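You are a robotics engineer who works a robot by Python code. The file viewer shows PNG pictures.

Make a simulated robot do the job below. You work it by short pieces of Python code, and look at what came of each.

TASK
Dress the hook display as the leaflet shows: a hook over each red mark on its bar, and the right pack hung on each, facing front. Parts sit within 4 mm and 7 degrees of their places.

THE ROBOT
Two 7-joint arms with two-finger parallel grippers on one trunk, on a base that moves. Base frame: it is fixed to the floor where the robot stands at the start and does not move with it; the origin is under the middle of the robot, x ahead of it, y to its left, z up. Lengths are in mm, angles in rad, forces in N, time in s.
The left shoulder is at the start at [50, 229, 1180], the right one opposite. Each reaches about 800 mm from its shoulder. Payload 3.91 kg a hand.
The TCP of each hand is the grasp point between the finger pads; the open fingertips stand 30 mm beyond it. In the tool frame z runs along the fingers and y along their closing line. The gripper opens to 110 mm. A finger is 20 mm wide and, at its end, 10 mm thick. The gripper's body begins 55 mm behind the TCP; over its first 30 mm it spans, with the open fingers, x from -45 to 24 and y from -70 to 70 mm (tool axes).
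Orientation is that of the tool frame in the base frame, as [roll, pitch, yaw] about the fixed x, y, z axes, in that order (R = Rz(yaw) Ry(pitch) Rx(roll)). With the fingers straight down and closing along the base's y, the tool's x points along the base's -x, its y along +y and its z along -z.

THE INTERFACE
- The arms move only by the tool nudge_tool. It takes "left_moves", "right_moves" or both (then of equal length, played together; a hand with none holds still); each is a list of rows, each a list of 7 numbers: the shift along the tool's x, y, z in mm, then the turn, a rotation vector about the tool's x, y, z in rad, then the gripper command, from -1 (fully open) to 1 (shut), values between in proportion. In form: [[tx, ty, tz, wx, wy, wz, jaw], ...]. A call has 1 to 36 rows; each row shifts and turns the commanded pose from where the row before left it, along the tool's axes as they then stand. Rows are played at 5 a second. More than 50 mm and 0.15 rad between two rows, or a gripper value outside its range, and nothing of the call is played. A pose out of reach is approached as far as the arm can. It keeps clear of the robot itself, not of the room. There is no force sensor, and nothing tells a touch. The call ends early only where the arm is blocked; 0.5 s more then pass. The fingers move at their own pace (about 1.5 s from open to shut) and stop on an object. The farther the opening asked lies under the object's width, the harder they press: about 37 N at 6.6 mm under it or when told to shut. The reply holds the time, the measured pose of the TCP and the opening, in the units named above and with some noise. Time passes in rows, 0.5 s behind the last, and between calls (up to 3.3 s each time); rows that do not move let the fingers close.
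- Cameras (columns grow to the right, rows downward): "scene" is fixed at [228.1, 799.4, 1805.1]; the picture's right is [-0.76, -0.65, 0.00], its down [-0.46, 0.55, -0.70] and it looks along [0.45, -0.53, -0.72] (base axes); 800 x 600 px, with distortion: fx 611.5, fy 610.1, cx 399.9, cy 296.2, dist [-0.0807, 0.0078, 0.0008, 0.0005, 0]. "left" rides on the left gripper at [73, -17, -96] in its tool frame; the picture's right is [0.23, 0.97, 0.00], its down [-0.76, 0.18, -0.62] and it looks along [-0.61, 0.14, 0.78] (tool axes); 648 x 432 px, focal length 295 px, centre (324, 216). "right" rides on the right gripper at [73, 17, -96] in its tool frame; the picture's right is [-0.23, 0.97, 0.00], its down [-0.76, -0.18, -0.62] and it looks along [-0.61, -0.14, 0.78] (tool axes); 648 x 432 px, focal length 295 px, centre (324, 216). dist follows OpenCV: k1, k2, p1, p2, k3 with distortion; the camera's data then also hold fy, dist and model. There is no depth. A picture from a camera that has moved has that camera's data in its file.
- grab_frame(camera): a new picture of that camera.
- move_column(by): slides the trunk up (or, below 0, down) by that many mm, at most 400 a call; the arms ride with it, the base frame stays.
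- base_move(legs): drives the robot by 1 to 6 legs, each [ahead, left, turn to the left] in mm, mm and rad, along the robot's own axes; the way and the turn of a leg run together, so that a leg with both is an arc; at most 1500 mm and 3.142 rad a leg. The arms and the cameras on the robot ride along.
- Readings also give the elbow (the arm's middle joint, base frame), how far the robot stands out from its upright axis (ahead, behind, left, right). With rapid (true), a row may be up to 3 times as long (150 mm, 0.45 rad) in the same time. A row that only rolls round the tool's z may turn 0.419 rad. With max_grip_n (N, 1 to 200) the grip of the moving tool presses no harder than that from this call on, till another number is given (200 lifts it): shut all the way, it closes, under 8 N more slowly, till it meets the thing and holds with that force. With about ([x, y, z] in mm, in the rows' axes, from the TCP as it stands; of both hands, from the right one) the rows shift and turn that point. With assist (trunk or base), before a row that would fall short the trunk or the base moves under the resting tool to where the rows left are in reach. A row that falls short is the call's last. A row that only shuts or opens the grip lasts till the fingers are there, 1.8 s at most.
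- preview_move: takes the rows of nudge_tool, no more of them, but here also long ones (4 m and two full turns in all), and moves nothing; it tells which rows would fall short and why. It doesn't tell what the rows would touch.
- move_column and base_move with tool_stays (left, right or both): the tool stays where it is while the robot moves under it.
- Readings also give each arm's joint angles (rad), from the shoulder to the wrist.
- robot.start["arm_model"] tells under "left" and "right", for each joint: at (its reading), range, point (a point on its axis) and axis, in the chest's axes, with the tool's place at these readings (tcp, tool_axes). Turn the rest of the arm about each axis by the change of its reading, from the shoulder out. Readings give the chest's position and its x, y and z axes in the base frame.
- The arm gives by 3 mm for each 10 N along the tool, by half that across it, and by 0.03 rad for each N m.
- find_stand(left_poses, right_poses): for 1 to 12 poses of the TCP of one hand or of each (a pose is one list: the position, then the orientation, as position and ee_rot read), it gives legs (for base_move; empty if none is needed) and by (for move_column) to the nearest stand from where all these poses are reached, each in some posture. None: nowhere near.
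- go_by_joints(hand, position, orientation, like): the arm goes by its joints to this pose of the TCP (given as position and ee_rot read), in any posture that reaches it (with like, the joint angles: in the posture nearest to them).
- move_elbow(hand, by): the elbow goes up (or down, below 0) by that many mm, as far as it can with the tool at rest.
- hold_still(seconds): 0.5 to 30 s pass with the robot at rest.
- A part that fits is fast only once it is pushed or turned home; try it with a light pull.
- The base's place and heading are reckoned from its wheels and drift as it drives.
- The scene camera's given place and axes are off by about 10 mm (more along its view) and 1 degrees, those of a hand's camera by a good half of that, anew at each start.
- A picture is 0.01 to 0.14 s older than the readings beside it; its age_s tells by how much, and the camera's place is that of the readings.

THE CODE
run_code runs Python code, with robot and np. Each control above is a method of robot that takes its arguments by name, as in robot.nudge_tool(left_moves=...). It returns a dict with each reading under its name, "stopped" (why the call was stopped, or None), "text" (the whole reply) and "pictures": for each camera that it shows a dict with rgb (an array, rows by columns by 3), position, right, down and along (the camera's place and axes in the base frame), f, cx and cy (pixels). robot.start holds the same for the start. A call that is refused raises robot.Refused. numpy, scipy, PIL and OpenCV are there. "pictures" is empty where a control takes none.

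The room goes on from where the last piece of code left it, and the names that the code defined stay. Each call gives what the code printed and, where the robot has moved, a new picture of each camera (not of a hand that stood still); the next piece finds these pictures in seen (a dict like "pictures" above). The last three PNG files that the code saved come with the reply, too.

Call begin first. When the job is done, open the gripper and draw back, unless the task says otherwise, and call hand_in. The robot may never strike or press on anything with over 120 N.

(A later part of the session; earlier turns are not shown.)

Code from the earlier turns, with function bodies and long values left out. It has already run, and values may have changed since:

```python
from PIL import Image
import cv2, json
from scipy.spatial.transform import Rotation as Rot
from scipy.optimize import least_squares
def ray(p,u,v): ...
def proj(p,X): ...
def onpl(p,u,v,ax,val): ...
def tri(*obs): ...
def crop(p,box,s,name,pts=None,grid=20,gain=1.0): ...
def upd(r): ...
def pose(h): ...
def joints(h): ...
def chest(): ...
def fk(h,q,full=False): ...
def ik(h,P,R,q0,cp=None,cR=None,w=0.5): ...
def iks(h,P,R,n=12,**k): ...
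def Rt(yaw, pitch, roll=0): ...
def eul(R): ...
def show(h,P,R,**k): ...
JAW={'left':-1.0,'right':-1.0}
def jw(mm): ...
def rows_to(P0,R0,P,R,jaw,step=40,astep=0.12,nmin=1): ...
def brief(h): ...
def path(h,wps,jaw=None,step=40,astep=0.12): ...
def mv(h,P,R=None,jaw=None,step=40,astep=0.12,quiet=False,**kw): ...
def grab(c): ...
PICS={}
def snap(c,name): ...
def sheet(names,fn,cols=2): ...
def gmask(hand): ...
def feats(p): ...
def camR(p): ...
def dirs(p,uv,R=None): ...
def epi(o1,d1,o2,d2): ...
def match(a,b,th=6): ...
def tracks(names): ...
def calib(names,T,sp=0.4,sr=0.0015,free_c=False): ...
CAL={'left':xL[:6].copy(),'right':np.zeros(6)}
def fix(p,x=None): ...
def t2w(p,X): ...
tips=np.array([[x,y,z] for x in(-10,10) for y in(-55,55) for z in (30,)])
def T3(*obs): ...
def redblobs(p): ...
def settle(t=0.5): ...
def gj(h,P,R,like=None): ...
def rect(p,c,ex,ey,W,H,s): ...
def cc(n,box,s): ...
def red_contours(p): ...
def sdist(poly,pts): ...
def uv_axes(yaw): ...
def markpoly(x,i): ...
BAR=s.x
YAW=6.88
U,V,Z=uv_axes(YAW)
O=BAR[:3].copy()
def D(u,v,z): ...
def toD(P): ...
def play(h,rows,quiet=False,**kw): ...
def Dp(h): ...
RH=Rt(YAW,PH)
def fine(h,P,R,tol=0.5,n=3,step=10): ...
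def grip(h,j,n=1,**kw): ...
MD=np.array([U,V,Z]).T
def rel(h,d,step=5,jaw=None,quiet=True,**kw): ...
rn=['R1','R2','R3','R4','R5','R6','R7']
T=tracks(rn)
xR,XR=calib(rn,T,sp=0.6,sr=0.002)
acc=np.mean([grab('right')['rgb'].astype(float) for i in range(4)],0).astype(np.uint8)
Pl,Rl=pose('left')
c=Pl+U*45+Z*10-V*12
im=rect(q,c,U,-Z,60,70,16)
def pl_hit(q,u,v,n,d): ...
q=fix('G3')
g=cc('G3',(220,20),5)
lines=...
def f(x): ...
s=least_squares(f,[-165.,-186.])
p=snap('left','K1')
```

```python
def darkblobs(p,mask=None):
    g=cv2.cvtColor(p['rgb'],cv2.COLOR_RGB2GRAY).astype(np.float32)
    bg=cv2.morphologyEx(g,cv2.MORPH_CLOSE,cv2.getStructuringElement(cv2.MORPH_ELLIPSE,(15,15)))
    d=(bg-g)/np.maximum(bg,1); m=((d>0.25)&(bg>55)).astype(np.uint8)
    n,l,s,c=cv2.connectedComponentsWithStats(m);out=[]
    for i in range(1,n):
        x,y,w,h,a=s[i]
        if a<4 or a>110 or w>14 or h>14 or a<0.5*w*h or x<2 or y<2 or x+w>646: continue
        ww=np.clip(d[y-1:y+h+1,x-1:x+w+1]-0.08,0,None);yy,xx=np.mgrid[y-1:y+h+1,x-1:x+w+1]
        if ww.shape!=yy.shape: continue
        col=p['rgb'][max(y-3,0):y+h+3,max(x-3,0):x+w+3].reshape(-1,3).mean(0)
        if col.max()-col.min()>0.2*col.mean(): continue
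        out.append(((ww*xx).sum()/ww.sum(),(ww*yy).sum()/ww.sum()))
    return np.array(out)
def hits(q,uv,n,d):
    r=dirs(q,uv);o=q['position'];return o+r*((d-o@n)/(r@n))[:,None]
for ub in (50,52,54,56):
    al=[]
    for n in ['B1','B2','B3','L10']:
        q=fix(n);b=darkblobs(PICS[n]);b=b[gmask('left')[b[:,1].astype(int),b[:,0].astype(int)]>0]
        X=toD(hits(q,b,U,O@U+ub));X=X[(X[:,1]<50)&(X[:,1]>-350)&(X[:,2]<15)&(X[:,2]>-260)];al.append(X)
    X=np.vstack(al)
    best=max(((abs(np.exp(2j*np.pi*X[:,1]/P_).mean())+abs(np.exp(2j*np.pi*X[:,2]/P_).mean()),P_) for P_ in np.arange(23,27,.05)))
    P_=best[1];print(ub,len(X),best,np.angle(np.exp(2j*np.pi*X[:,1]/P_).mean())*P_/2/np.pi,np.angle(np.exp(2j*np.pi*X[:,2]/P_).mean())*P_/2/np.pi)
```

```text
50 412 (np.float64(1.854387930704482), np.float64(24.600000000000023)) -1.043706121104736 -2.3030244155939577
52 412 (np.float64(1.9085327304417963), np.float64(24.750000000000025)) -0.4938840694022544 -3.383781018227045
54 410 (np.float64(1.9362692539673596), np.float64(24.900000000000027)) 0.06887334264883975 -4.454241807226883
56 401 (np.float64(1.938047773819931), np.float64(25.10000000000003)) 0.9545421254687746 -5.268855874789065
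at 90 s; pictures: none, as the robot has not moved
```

```python
PEG=np.array([55,0.3,-4.9]); MK=BAR[5:8].copy()
def adj(q,y):
    R=Rot.from_rotvec(MD@y[3:6]).as_matrix();r=dict(q)
    r.update(position=q['position']+MD@y[:3],right=R@q['right'],down=R@q['down'],along=R@q['along'])
    if q.get('tcp') is not None:
        r['tcp']=r['position']+R@(q['tcp']-q['position']); r['R']=R@q['R']
    return r
def mpoly(i,mk): return markpoly(np.r_[O,YAW,100,mk],i)
def gather(q,marks=(0,1,2,3),tol=6):
    b=darkblobs(q);ho=[]
    if len(b):
        X=toD(hits(q,b,U,O@U+PEG[0]));k=np.round((X[:,1:]-PEG[1:])/25);e=X[:,1:]-PEG[1:]-25*k
        ok=(X[:,1]<55)&(X[:,1]>-355)&(X[:,2]<15)&(X[:,2]>-262)&(np.linalg.norm(e,axis=1)<tol)
        ho=(b[ok],k[ok])
    ms=[]
    for c,ct in red_contours(q):
        for i in marks:
            pp=proj(q,mpoly(i,MK))
            if np.linalg.norm(pp.mean(0)-c)<12 and abs(cv2.contourArea(ct.astype(np.float32))/cv2.contourArea(pp.astype(np.float32))-1)<0.15: ms.append((i,ct[::3]))
    return ho,ms
def lres(q,ob,peg,mk):
    (b,k),ms=ob
    X=O+np.c_[np.full(len(k),peg[0]),peg[1:]+25*k]@MD.T
    r=[(proj(q,X)-b).ravel()/0.3]+[sdist(proj(q,mpoly(i,mk)),ct)/0.4 for i,ct in ms]
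    return np.concatenate(r)
vs=['B1','B2','B3','L9','L10','K1'];Q=[fix(n) for n in vs];OB=[gather(q) for q in Q];print([(len(o[0][0]),len(o[1])) for o in OB])
def f(x):
    Y=x[6:].reshape(-1,6)
    return np.concatenate([lres(adj(q,y),o,x[:3],x[3:6]) for q,o,y in zip(Q,OB,Y)]+[(Y/[.8,.8,.8,.003,.003,.003]).ravel()])
s=least_squares(f,np.r_[PEG,MK,np.zeros(6*len(vs))],loss='cauchy',f_scale=1.5,x_scale=np.r_[np.ones(6),[1,1,1,.003,.003,.003]*len(vs)],max_nfev=20)
print(np.round(s.x[:6],2).tolist(),np.median(np.abs(s.fun)));print(s.x[6:].reshape(-1,6)*[1,1,1,1000,1000,1000])
PEG=s.x[:3].copy();MK=s.x[3:6].copy()
def loc(n,marks=(0,1,2,3),tol=6):
    q=fix(n);y=np.zeros(6)
    for t in (tol,2.5):
        ob=gather(adj(q,y),marks,t)
        s=least_squares(lambda y:np.r_[lres(adj(q,y),ob,PEG,MK),y/[1.5,1.5,1.5,.004,.004,.004]],y,loss='cauchy',f_scale=1.5,x_scale=[1,1,1,.003,.003,.003]);y=s.x
    r=adj(q,y)
    # tcp from the camera by the nominal mounting
    h=q['hand'];Rn=camR(PICS[n]) if isinstance(n,str) else camR(n)
    Rc=np.array([r['right'],r['down'],r['along']]).T
    Rtool=Rc@MOUNT[h][1].T; r['R']=Rtool; r['tcp']=r['position']-Rtool@MOUNT[h][0]
    print('loc holes',len(ob[0][0]),'marks',len(ob[1]),'med %.2f'%np.median(np.abs(s.fun)),'corr',y*[1,1,1,1000,1000,1000],'tcp',np.round(toD(r['tcp']),2).tolist())
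    return r
MOUNT={}
for h in('left','right'):
    ps=[fix(n) for n,p in PICS.items() if p['hand']==h]
    t=np.array([p['R'].T@(p['position']-p['tcp']) for p in ps]);Rm=Rot.from_matrix([p['R'].T@camR(p) for p in ps]).mean().as_matrix()
    MOUNT[h]=(t.mean(0),Rm);print(h,t.mean(0),t.std(0))
k1=loc('K1');print(1000*Rot.from_matrix(RH.T@k1['R']).as_rotvec())
```

```text
[(105, 3), (111, 4), (118, 4), (101, 4), (115, 4), (94, 1)]
[54.99, 0.05, -5.04, 22.75, 23.97, 8.98] 0.1713299448496679
[[-0.7  0.3 -0.1 -2.6 -1.4 -0.1]
 [-0.   1.1 -1.  -0.4 -1.6 -1.6]
 [ 0.3  0.5 -0.4 -0.8 -2.1 -1.8]
 [-0.6 -0.4  0.3 -1.1 -1.2 -1.3]
 [ 0.  -0.6 -1.2 -2.4 -0.5 -2. ]
 [ 0.5  0.9 -0.4 -0.5  0.3 -0.9]]
left [ 64.8 -16.2 -90.7] [0.9 0.8 0.9]
right [  69.4   14.3 -101.1] [0.9 0.9 1.1]
loc holes 94 marks 1 med 0.20 corr [ 0.5  0.9 -0.4 -0.5  0.4 -0.9] tcp [-68.27, -299.81, 2.82]
[-5.7  4.8 -4.5]
at 90 s; pictures: none, as the robot has not moved
```

```python
g=cc('G3',(220,20),5)
cor=np.array([g(*pt)[1:] for pt in [(506,101),(797,171),(800,300),(486,220)]])
for zt in (25,27,29,31):
    X=toD(hits(k1,cor,Z,k1['tcp'][2]+zt))-toD(k1['tcp']);print(zt,X[:,:2].ravel(),'w',round(np.linalg.norm(X[2]-X[3]),2),round(np.linalg.norm(X[0]-X[1]),2))
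```

```text
25 [ 57.7  12.1  58.6 -12.4  42.1 -12.3  42.3  12.4] w 24.71 24.51
27 [ 54.3  12.2  55.1 -11.6  39.1 -11.5  39.3  12.5] w 23.99 23.79
29 [ 50.9  12.4  51.7 -10.7  36.1 -10.6  36.4  12.6] w 23.28 23.08
31 [47.4 12.5 48.2 -9.9 33.2 -9.8 33.4 12.8] w 22.56 22.37
at 90 s; pictures: none, as the robot has not moved
```

```python
def goloc(h,k,PD,R,step=8,quiet=True):
    # move by the error between a visually located pose k and the target
    return play(h,rows_to(k['tcp'],k['R'],D(*PD),R,JAW[h],step),quiet)
cnt=[0]
def look(h='left',marks=(0,1,2,3),R=None):
    cnt[0]+=1;n='V%d'%cnt[0];snap(h,n);k=loc(n,marks);k['name']=n
    if R is not None: print('   rot err mrad',1000*Rot.from_matrix(R.T@k['R']).as_rotvec(),'reading',Dp(h))
    return k
goloc('left',k1,(-44,-300.5,2),RH,step=6)
k=look(R=RH)
goloc('left',k,(-39.6,-300.5,1),RH,step=1.5)
k=look(R=RH)
crop(k,(250,10,450,190),6,'a.png',pts=proj(k,mpoly(3,MK)))
```

```text
loc holes 85 marks 1 med 0.22 corr [ 0.8  0.6 -0.2 -1.8 -1.2 -2.5] tcp [-43.53, -300.26, 0.84]
   rot err mrad [ 5.4 -2.7 -1.5] reading [ -43.7 -301.2    1.8]
loc holes 84 marks 1 med 0.21 corr [ 0.8  0.7  0.7 -1.4  0.9 -1.4] tcp [-40.72, -300.12, 2.31]
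   rot err mrad [-0.9 -3.   1.3] reading [ -40.5 -301.7    1.3]
at 92 s; pictures: scene, left, a.png
```

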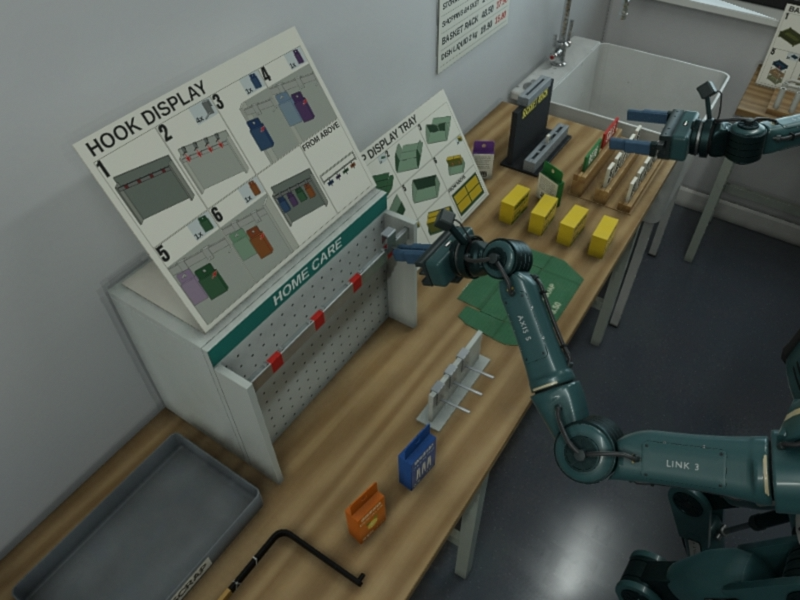

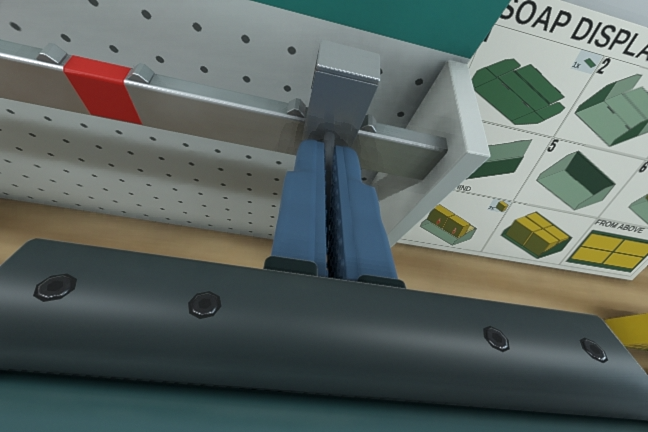

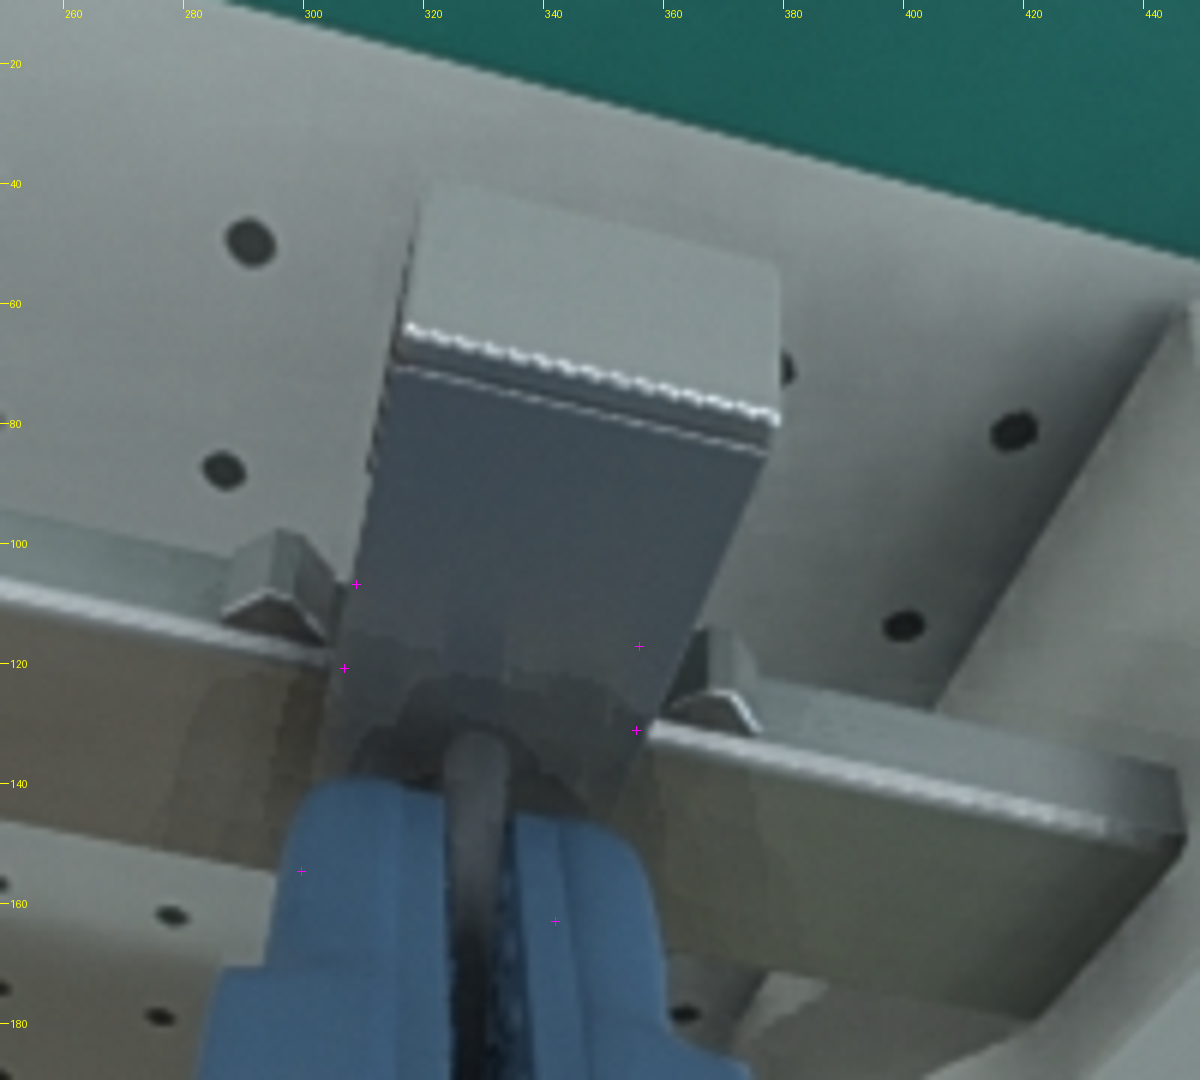

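```python
rel('left',[1.0,0,0],step=1); k=look(R=RH)
rel('left',[0,0,-11],step=1.5); k=look(R=RH)
crop(k,(250,10,450,190),6,'a.png',pts=proj(k,mpoly(3,MK)))
```

```text
rel [1.0, 0, 0] -> [ -40.6 -301.5    1.7] open 3.8
loc holes 85 marks 1 med 0.23 corr [ 0.6 -0.5  0.1 -1.1 -1.  -1.1] tcp [-40.62, -300.79, 1.82]
   rot err mrad [-2.  -5.6  1.6] reading [ -40.6 -301.5    1.7]
rel [0, 0, -11] -> [ -41.4 -302.1   -7.1] open 3.8
loc holes 79 marks 1 med 0.23 corr [ 0.6  0.7 -1.2 -1.2 -1.  -2.9] tcp [-40.68, -301.4, -7.86]
   rot err mrad [-4.2 -0.7  1.1] reading [ -41.4 -302.1   -7.1]
at 95 s; pictures: scene, left, a.png
```

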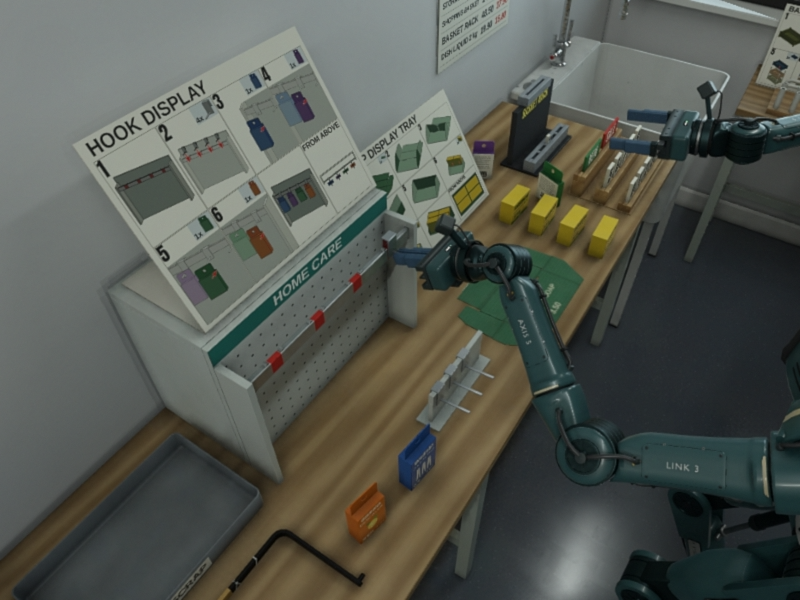

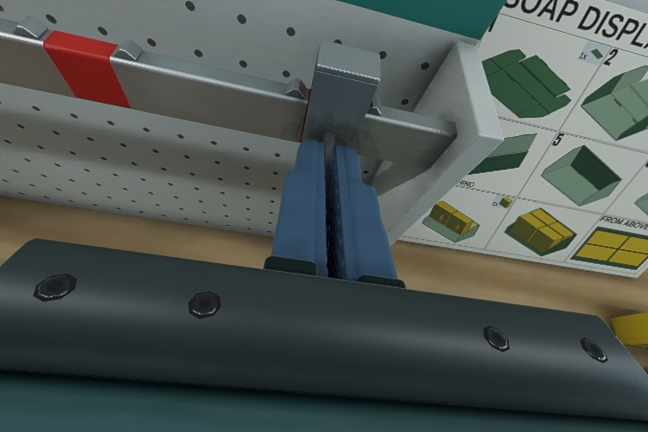

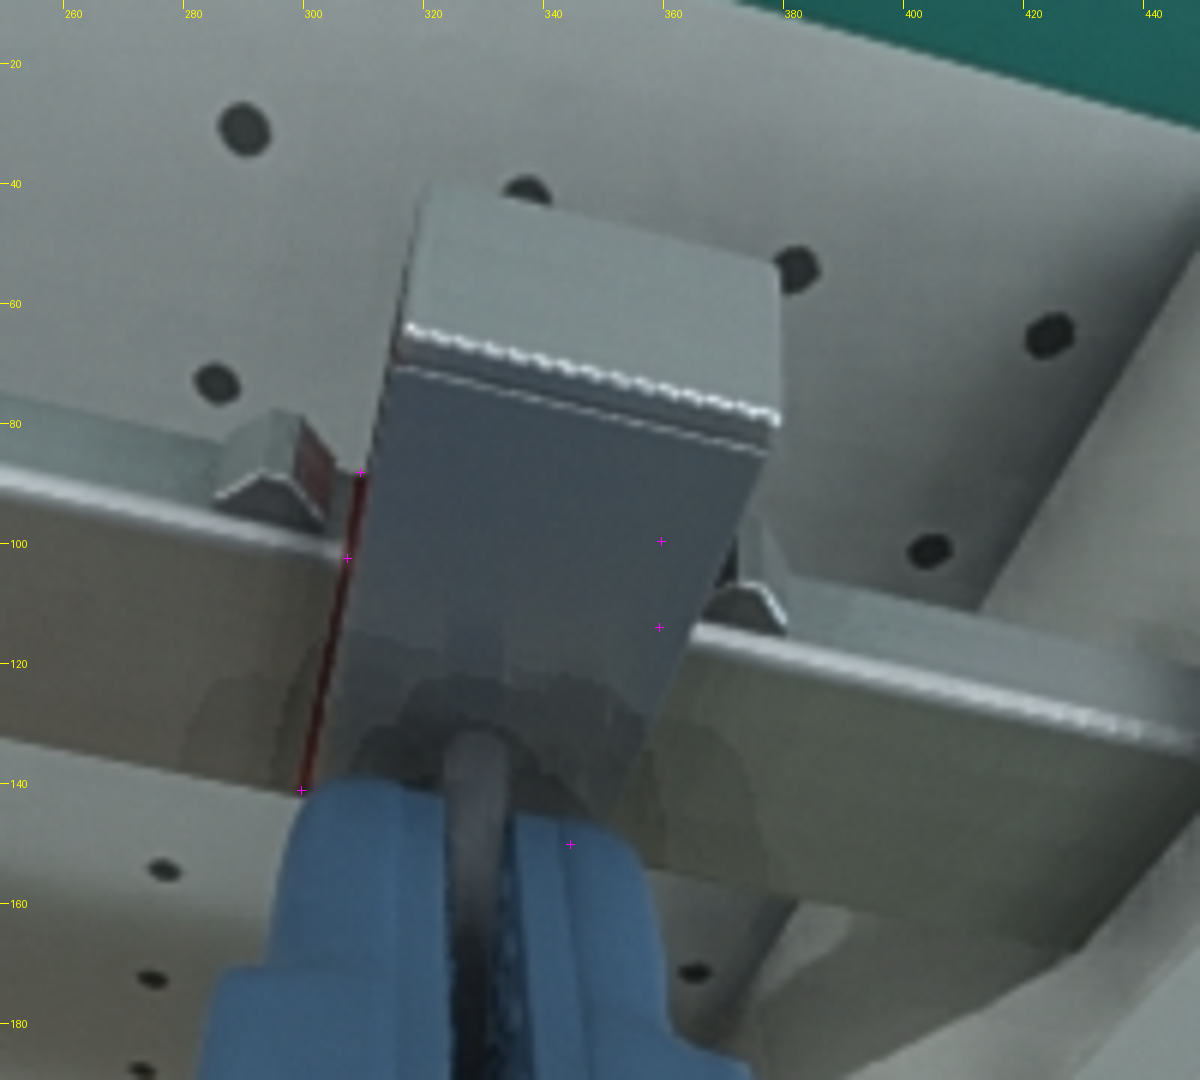

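```python
rel('left',[-0.8,1.0,-9],step=1.5); k=look(R=RH)
rel('left',[0,-300.5-toD(k['tcp'])[1],-24.5-toD(k['tcp'])[2]],step=1.5); k=look(R=RH)
crop(k,(250,10,450,190),6,'a.png',pts=proj(k,mpoly(3,MK)))
```

```text
rel [-0.8, 1.0, -9] -> [ -41.  -300.3  -17.1] open 3.8
loc holes 86 marks 1 med 0.28 corr [-0.   0.2  0.6 -1.5 -0.5 -0.8] tcp [-40.66, -299.87, -18.0]
   rot err mrad [-2.6 -2.   1.6] reading [ -41.  -300.3  -17.1]
rel [0, np.float64(-0.6329695990444293), np.float64(-6.504780915206766)] -> [ -40.  -300.7  -23.1] open 3.8
loc holes 86 marks 1 med 0.32 corr [ 1.4  1.3 -0.8 -3.4  1.8 -0.4] tcp [-40.57, -299.91, -23.01]
   rot err mrad [-2.6 -0.1  1.9] reading [ -40.  -300.7  -23.1]
at 98 s; pictures: scene, left, a.png
```

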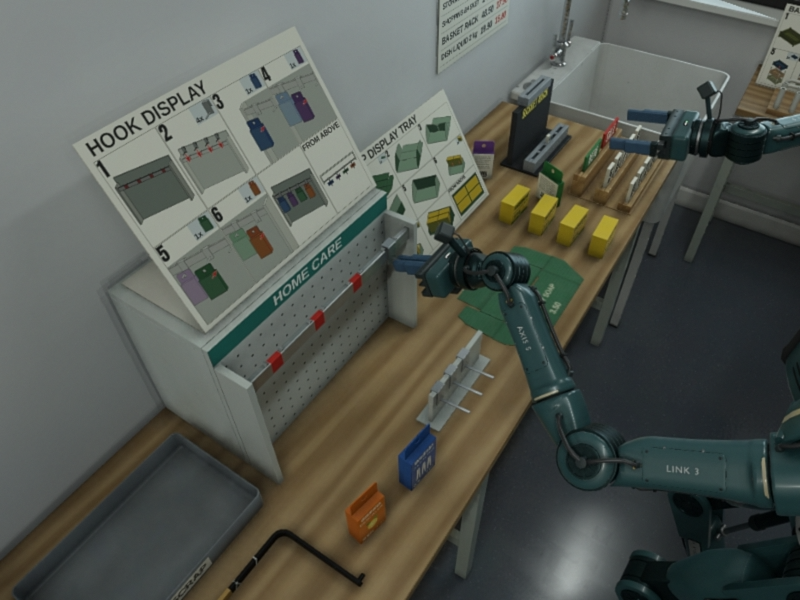

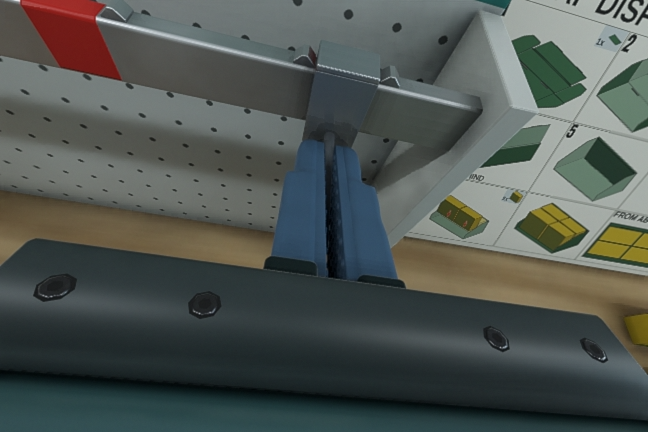

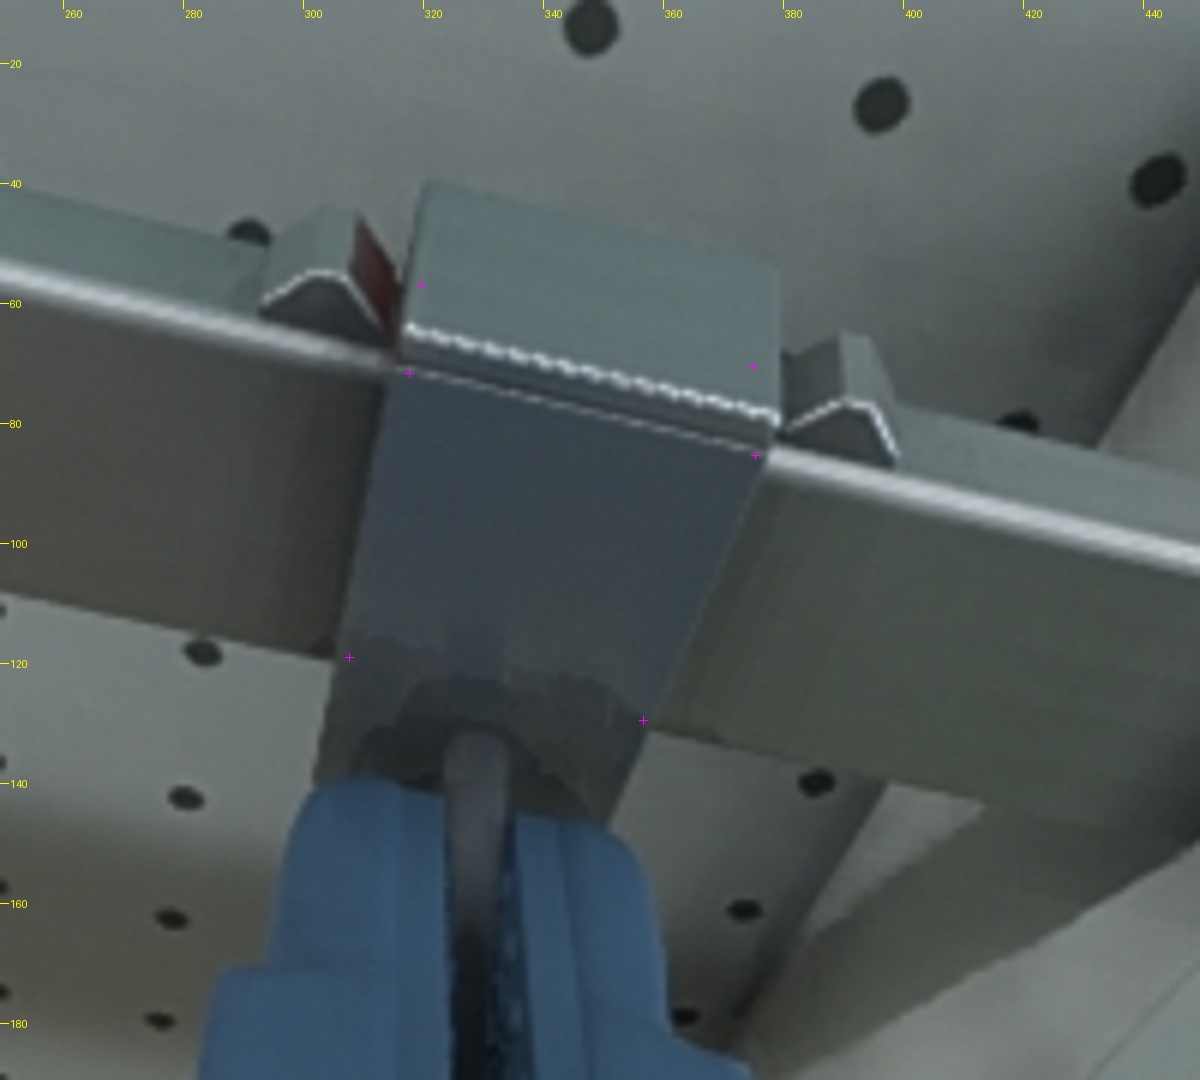

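```python
rel('left',[-0.3,-0.3,-3],step=1); k=look(R=RH)
rel('left',[0,0,-1.2],step=1); k=look(R=RH)
ims=[np.array(crop(x,(270,25,410,165),5,'a.png',grid=20)) for x in(PICS['G3'],k)]
Image.fromarray(np.hstack(ims)).save('a.png')
```

```text
rel [-0.3, -0.3, -3] -> [ -40.9 -301.3  -24.6] open 3.8
loc holes 83 marks 0 med 0.11 corr [ 0.8  0.7  0.1 -1.4 -0.3 -1.3] tcp [-40.62, -300.28, -25.7]
   rot err mrad [-1.1  1.8  1.7] reading [ -40.9 -301.3  -24.6]
rel [0, 0, -1.2] -> [ -40.9 -301.4  -24.8] open 3.8
loc holes 84 marks 0 med 0.15 corr [ 0.4  0.7  1.3 -1.1 -0.8 -0.5] tcp [-40.6, -300.42, -25.89]
   rot err mrad [-0.3  5.2  1.5] reading [ -40.9 -301.4  -24.8]
at 99 s; pictures: scene, a.png
```

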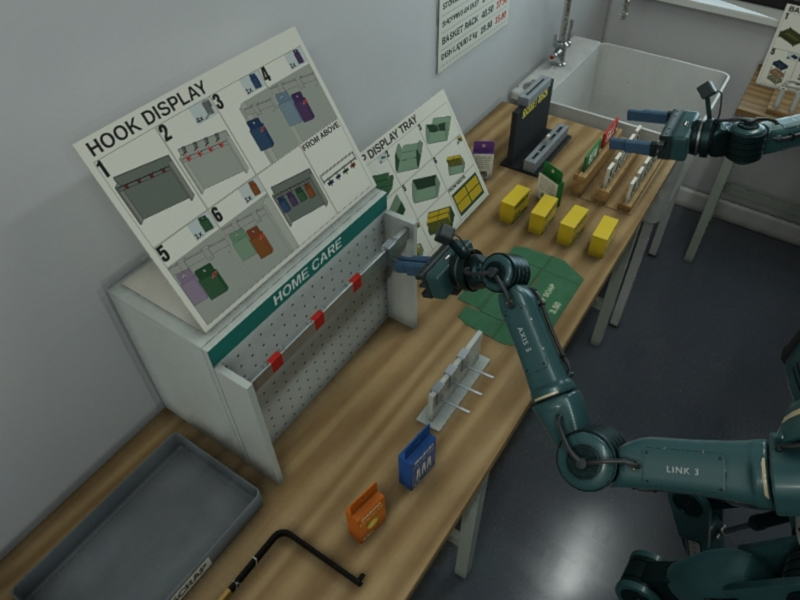

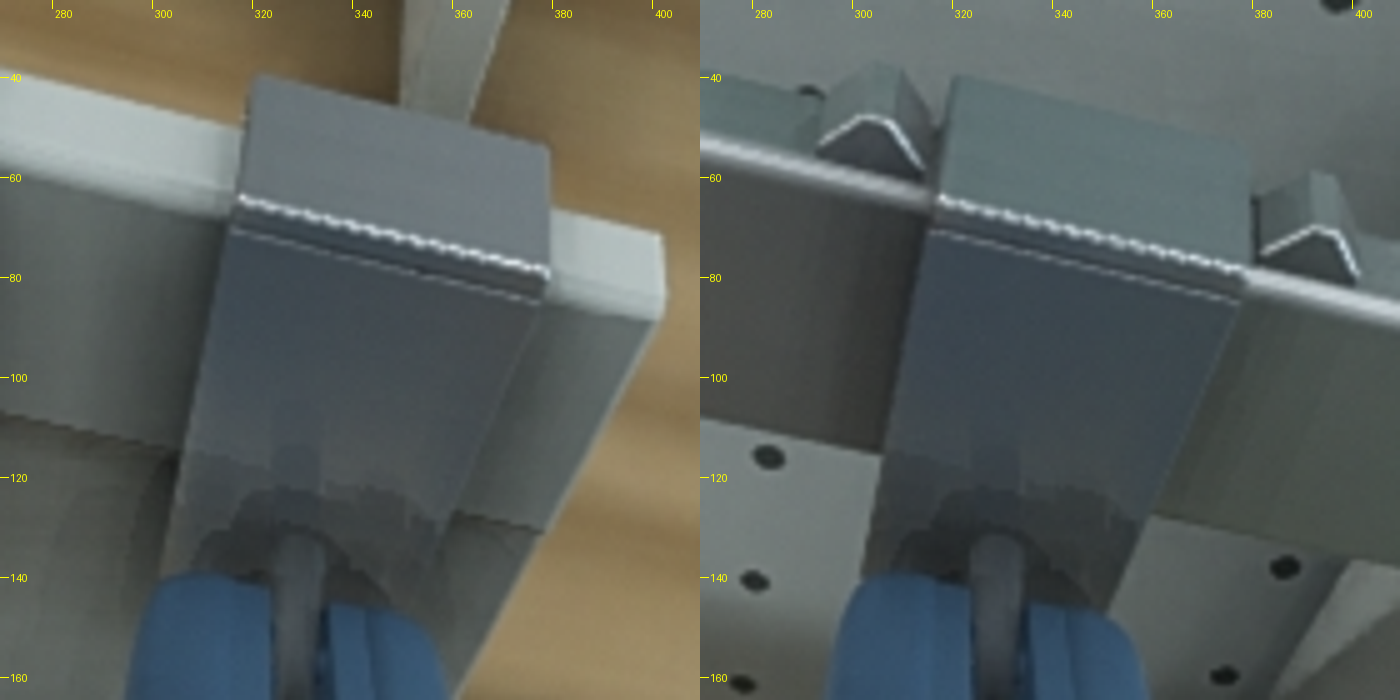

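```python
rel('left',[-1.2,0,0.6],step=1); k=look(R=RH)
play('left',[[0,0,0,0,0,0,jw(w)] for w in (3,6,10,16,22,22)])
k=look(R=RH)
rel('left',[-70,0,15],step=10); k=look(R=RH)
crop(k,(230,20,450,200),5,'a.png',pts=proj(k,mpoly(3,MK)))
```

```text
rel [-1.2, 0, 0.6] -> [ -40.9 -301.4  -24.8] open 3.8
loc holes 86 marks 0 med 0.13 corr [ 0.5  0.7  1.2 -1.2 -1.  -0.5] tcp [-40.63, -300.45, -25.95]
   rot err mrad [-0.8  6.6  1. ] reading [ -40.9 -301.4  -24.8]
t 102.0 left P [ 736.6  211.7 1091.3] z [0.92, 0.111, -0.376] y [0.119, -0.993, -0.001] open 21.9 q [1.04, 0.31, -0.62, 1.28, 0.09, -1.05, -2.48] elb [314.8, 311.6, 1041.3] chest [-0.4, 0.1, 1178.5]
loc holes 75 marks 0 med 0.13 corr [ 0.6  0.7 -0.2 -1.2 -2.2 -0.2] tcp [-41.44, -300.73, -28.29]
   rot err mrad [-1.6  0.  -0.1] reading [ -41.2 -300.5  -27.6]
rel [-70, 0, 15] -> [-112.8 -300.3  -13.2] open 21.9
loc holes 101 marks 0 med 0.10 corr [-0.6  1.1 -0.8 -3.1 -1.5 -0.7] tcp [-111.58, -300.96, -14.01]
   rot err mrad [-1.9  0.8 -0.8] reading [-112.8 -300.3  -13.2]
at 104 s; pictures: scene, left, a.png
```

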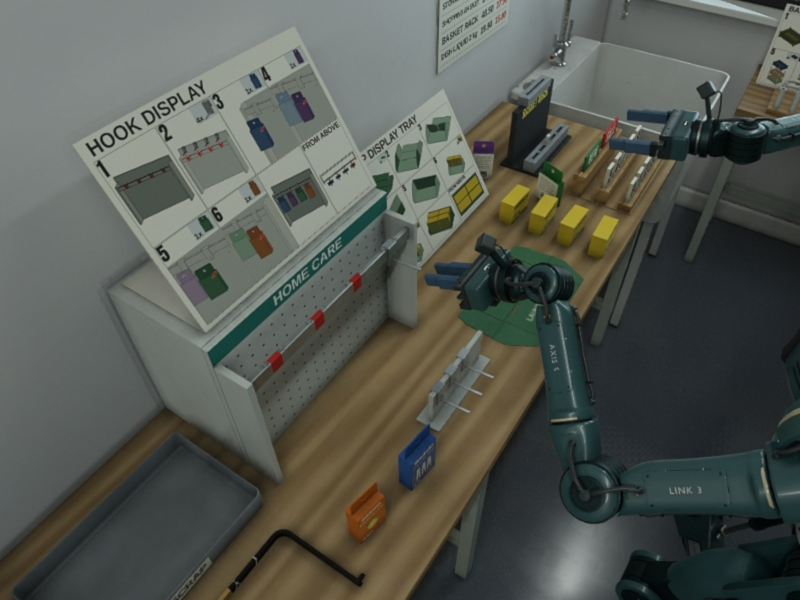

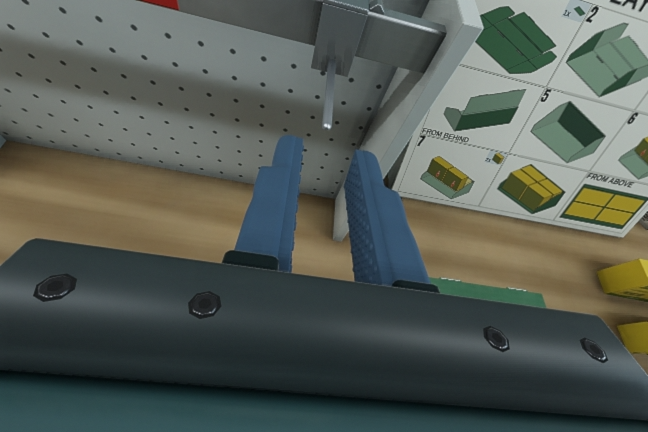

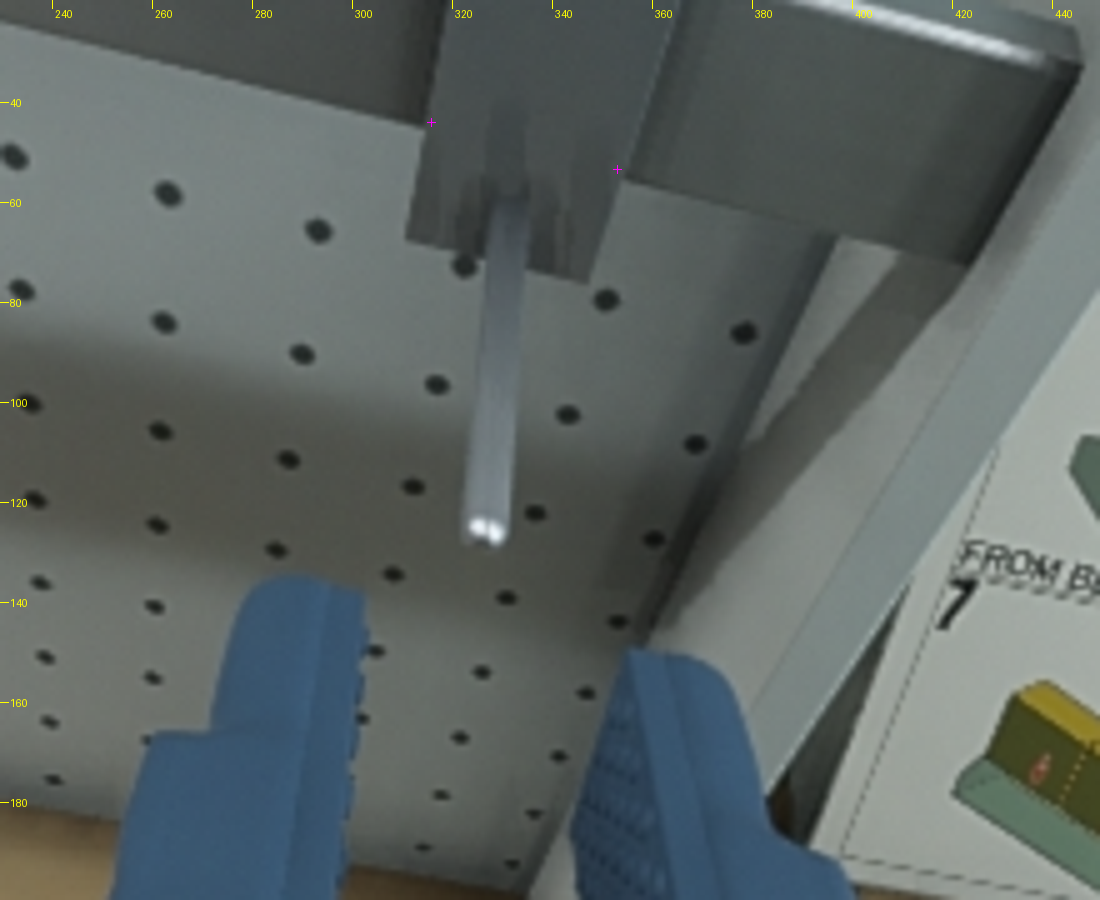

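```python
def pre_hook(v):
    play('left',path('left',[(D(-190,(Dp('left')[1]+v)/2,-40),RH),(D(-245,v,-150),RH)],jaw=jw(22),step=25))
    mv('left',D(-228,v,-202),RH,step=10,quiet=True)
    mv('left',D(-206.3,v,-210.3),RH,step=6,quiet=True)
    print(Dp('left'))
    p=snap('left','pre')
    ims=[np.array(crop(x,(270,25,410,265),4,'a.png',grid=20)) for x in(PICS['G2'],p)]
    Image.fromarray(np.hstack(ims)).save('a.png')
pre_hook(-292.2)
```

```text
t 106.3 left P [533.3 194.9 969.8] z [0.921, 0.11, -0.374] y [0.118, -0.993, -0.001] open 21.9 q [0.4, 0.56, -0.66, 2.08, -0.22, -1.25, -2.18] elb [171.4, 382.0, 939.2] chest [-0.6, 0.3, 1181.3]
[-205.  -291.1 -208.8]
at 109 s; pictures: scene, left, a.png
```

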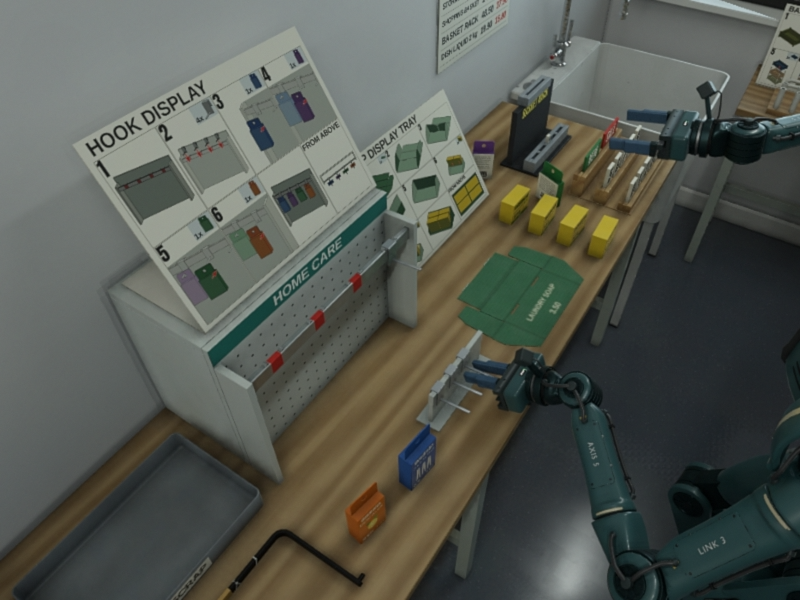

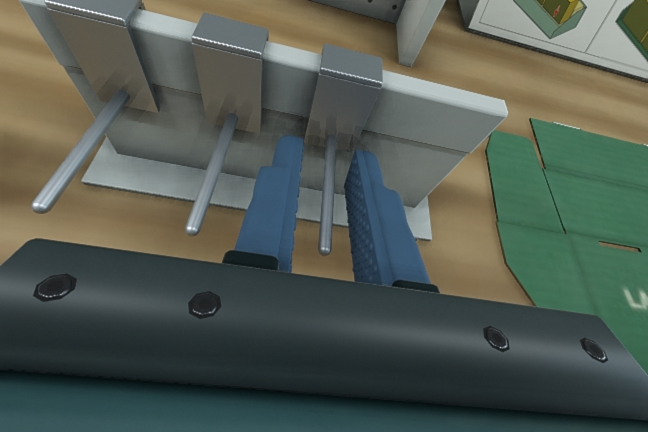

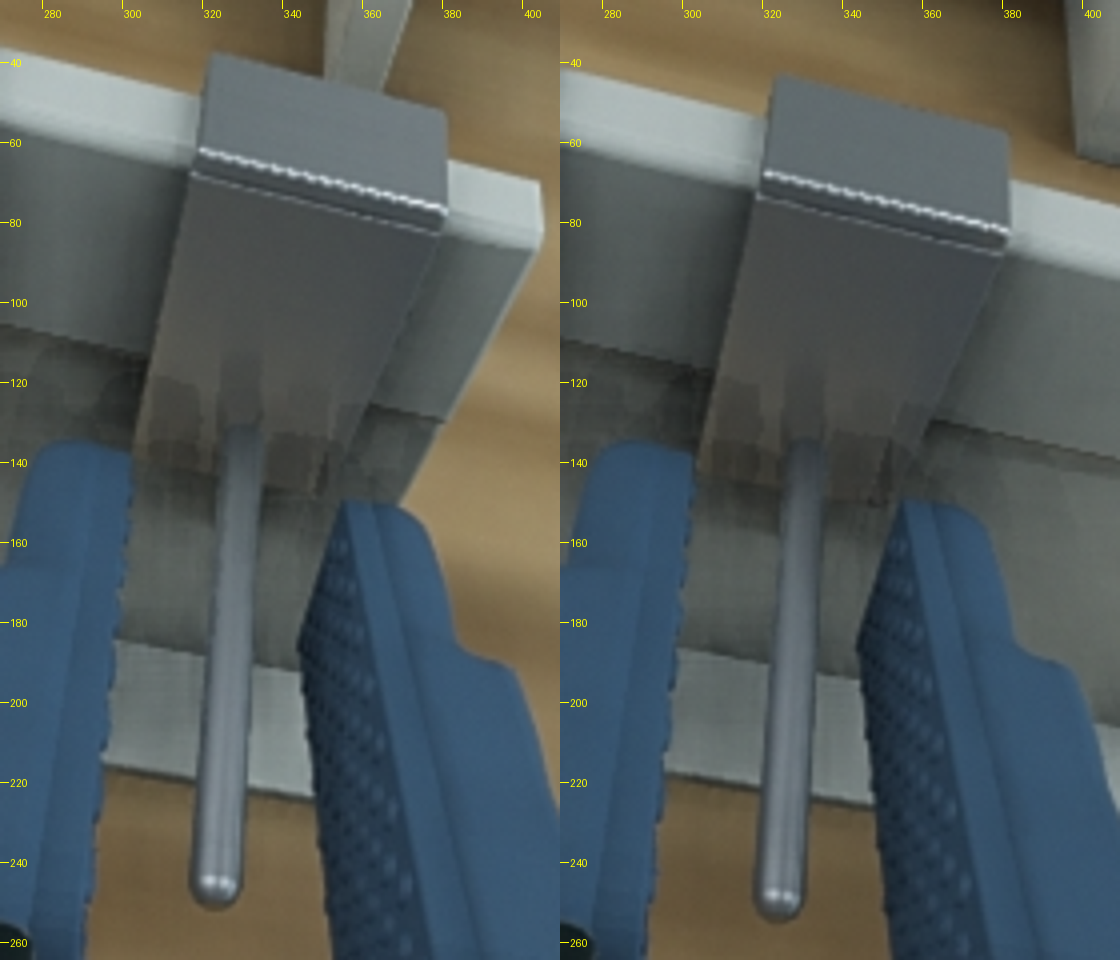

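```python
def take_hook(vm):
    play('left',[[0,0,0,0,0,0,jw(w)] for w in (16,12,8,5)]+[[0,0,0,0,0,0,1.0]]*3,quiet=True)
    snap('left','held0')
    rel('left',[0,0,10],step=2.5); rel('left',[0,0,40],step=5); snap('left','held1')
    v0=Dp('left')[1]
    play('left',path('left',[(D(-200,v0,-90),RH),(D(-150,vm,-5),RH),(D(-110,vm,5),RH)],step=25),quiet=True)
    mv('left',D(-66,vm,4),RH,step=12)
    k=look(R=RH)
    ims=[np.array(crop(x,(280,25,400,165),4,'a.png',grid=20)) for x in(PICS['G3'],PICS['held0'],k)]
    Image.fromarray(np.hstack(ims)).save('a.png')
    return k
k=take_hook(-200.5)
```

```text
rel [0, 0, 10] -> [-205.5 -290.9 -199.1] open 3.4
rel [0, 0, 40] -> [-205.9 -291.6 -159.6] open 3.4
t 118.4 left P [ 699.   308.1 1123.1] z [0.923, 0.109, -0.368] y [0.119, -0.993, 0.002] open 3.4 q [0.98, 0.56, -0.52, 1.48, 0.3, -1.08, -2.6] elb [282.9, 385.8, 1043.6] chest [-0.6, 0.3, 1181.6]
loc holes 106 marks 1 med 0.19 corr [-0.2  1.   0.4 -2.2  0.3 -3.5] tcp [-66.53, -199.99, 4.17]
   rot err mrad [-3.2  8.2 -2.8] reading [ -67.  -200.2    4.2]
at 118 s; pictures: scene, left, a.png
```

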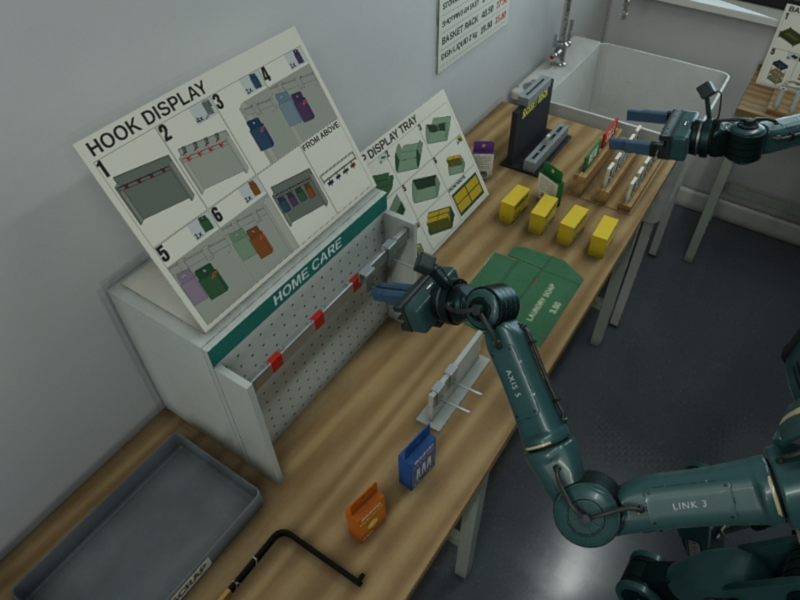

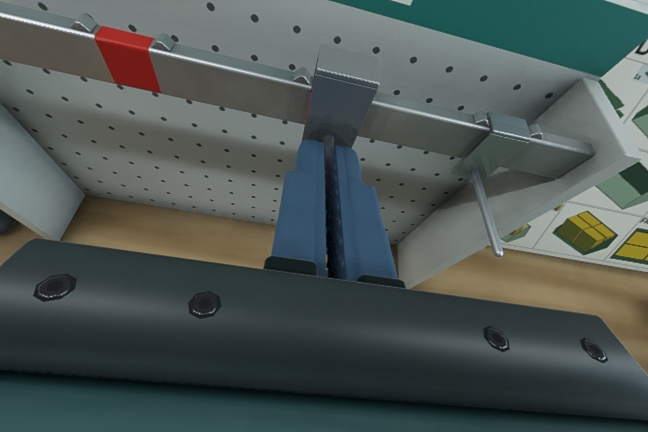

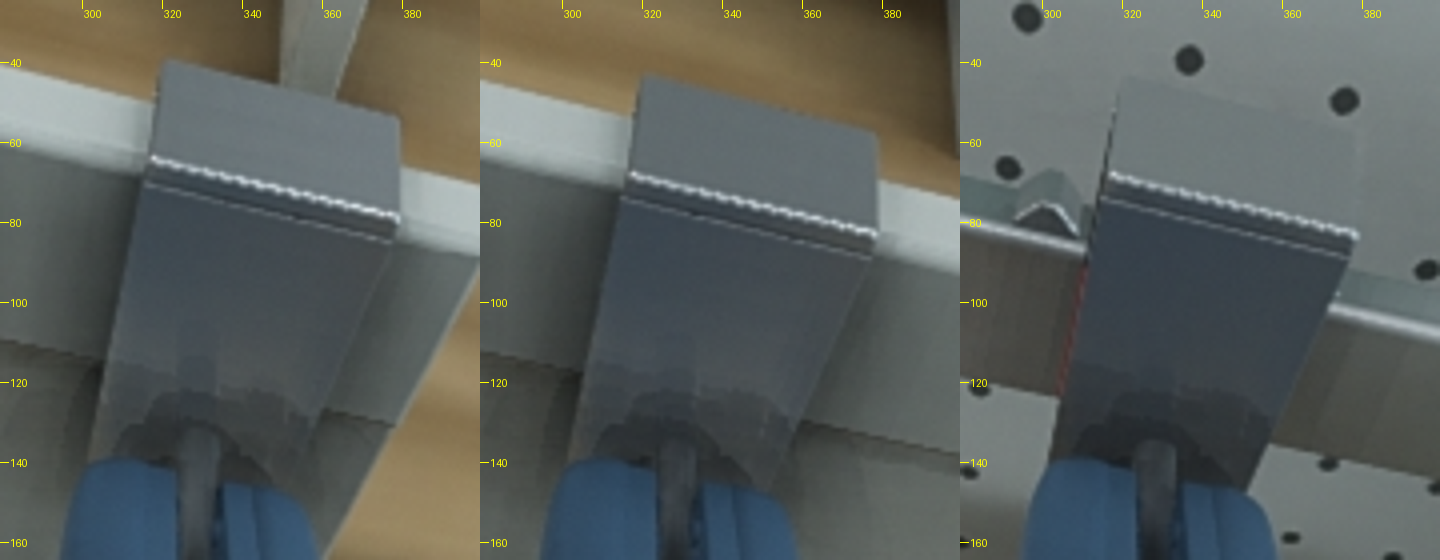

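```python
def touch_bar(k,vm,uc,z0=3):
    goloc('left',k,(uc-3.5,vm,z0),RH,step=6); k=look(R=RH)
    goloc('left',k,(uc+0.8,vm,z0),RH,step=1.5); k=look(R=RH)
    u1=toD(k['tcp'])[0]
    for i in range(3):
        rel('left',[0.8,0,0],step=1); k=look(R=RH);u2=toD(k['tcp'])[0]
        if u2-u1<0.25 and u2>uc-1.0: break
        u1=u2
    return k
def lower(k,vm,z,du=0):
    t=toD(k['tcp']); rel('left',np.round([du,np.clip(vm-t[1],-1.2,1.2),z-t[2]],2).tolist(),step=1.5); return look(R=RH)
def cmp(k):
    ims=[np.array(crop(x,(270,25,410,165),5,'a.png',grid=20)) for x in(PICS['held0'],k)]
    Image.fromarray(np.hstack(ims)).save('a.png')
k=touch_bar(k,-200.4,-40.1)
k=lower(k,-200.4,-9); cmp(k)
```

```text
loc holes 89 marks 1 med 0.20 corr [ 1.1  0.2  0.1 -1.1  0.3  0.1] tcp [-42.89, -199.84, 2.71]
   rot err mrad [ 3.2 -2.8 -0.6] reading [ -42.8 -200.1    3. ]
loc holes 97 marks 1 med 0.24 corr [-0.3  1.3 -0.4 -1.2 -1.3 -0.1] tcp [-40.11, -199.89, 3.51]
   rot err mrad [ 3.5 -3.9  0.3] reading [ -38.9 -201.1    4.1]
rel [0.8, 0, 0] -> [ -38.8 -201.1    4.2] open 3.4
loc holes 97 marks 1 med 0.23 corr [-0.3  1.3 -0.3 -1.1 -1.3 -0.2] tcp [-40.0, -199.94, 3.71]
   rot err mrad [ 3.2 -4.8  0.3] reading [ -38.8 -201.1    4.2]
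rel [0.0, -0.46, -12.71] -> [ -40.5 -201.3   -9.5] open 3.4
loc holes 93 marks 1 med 0.25 corr [ 1.4  0.6 -0.5 -1.6 -1.  -2.8] tcp [-40.05, -201.46, -9.1]
   rot err mrad [ 2.1 -2.9  0.3] reading [ -40.5 -201.3   -9.5]
at 123 s; pictures: scene, left, a.png
```

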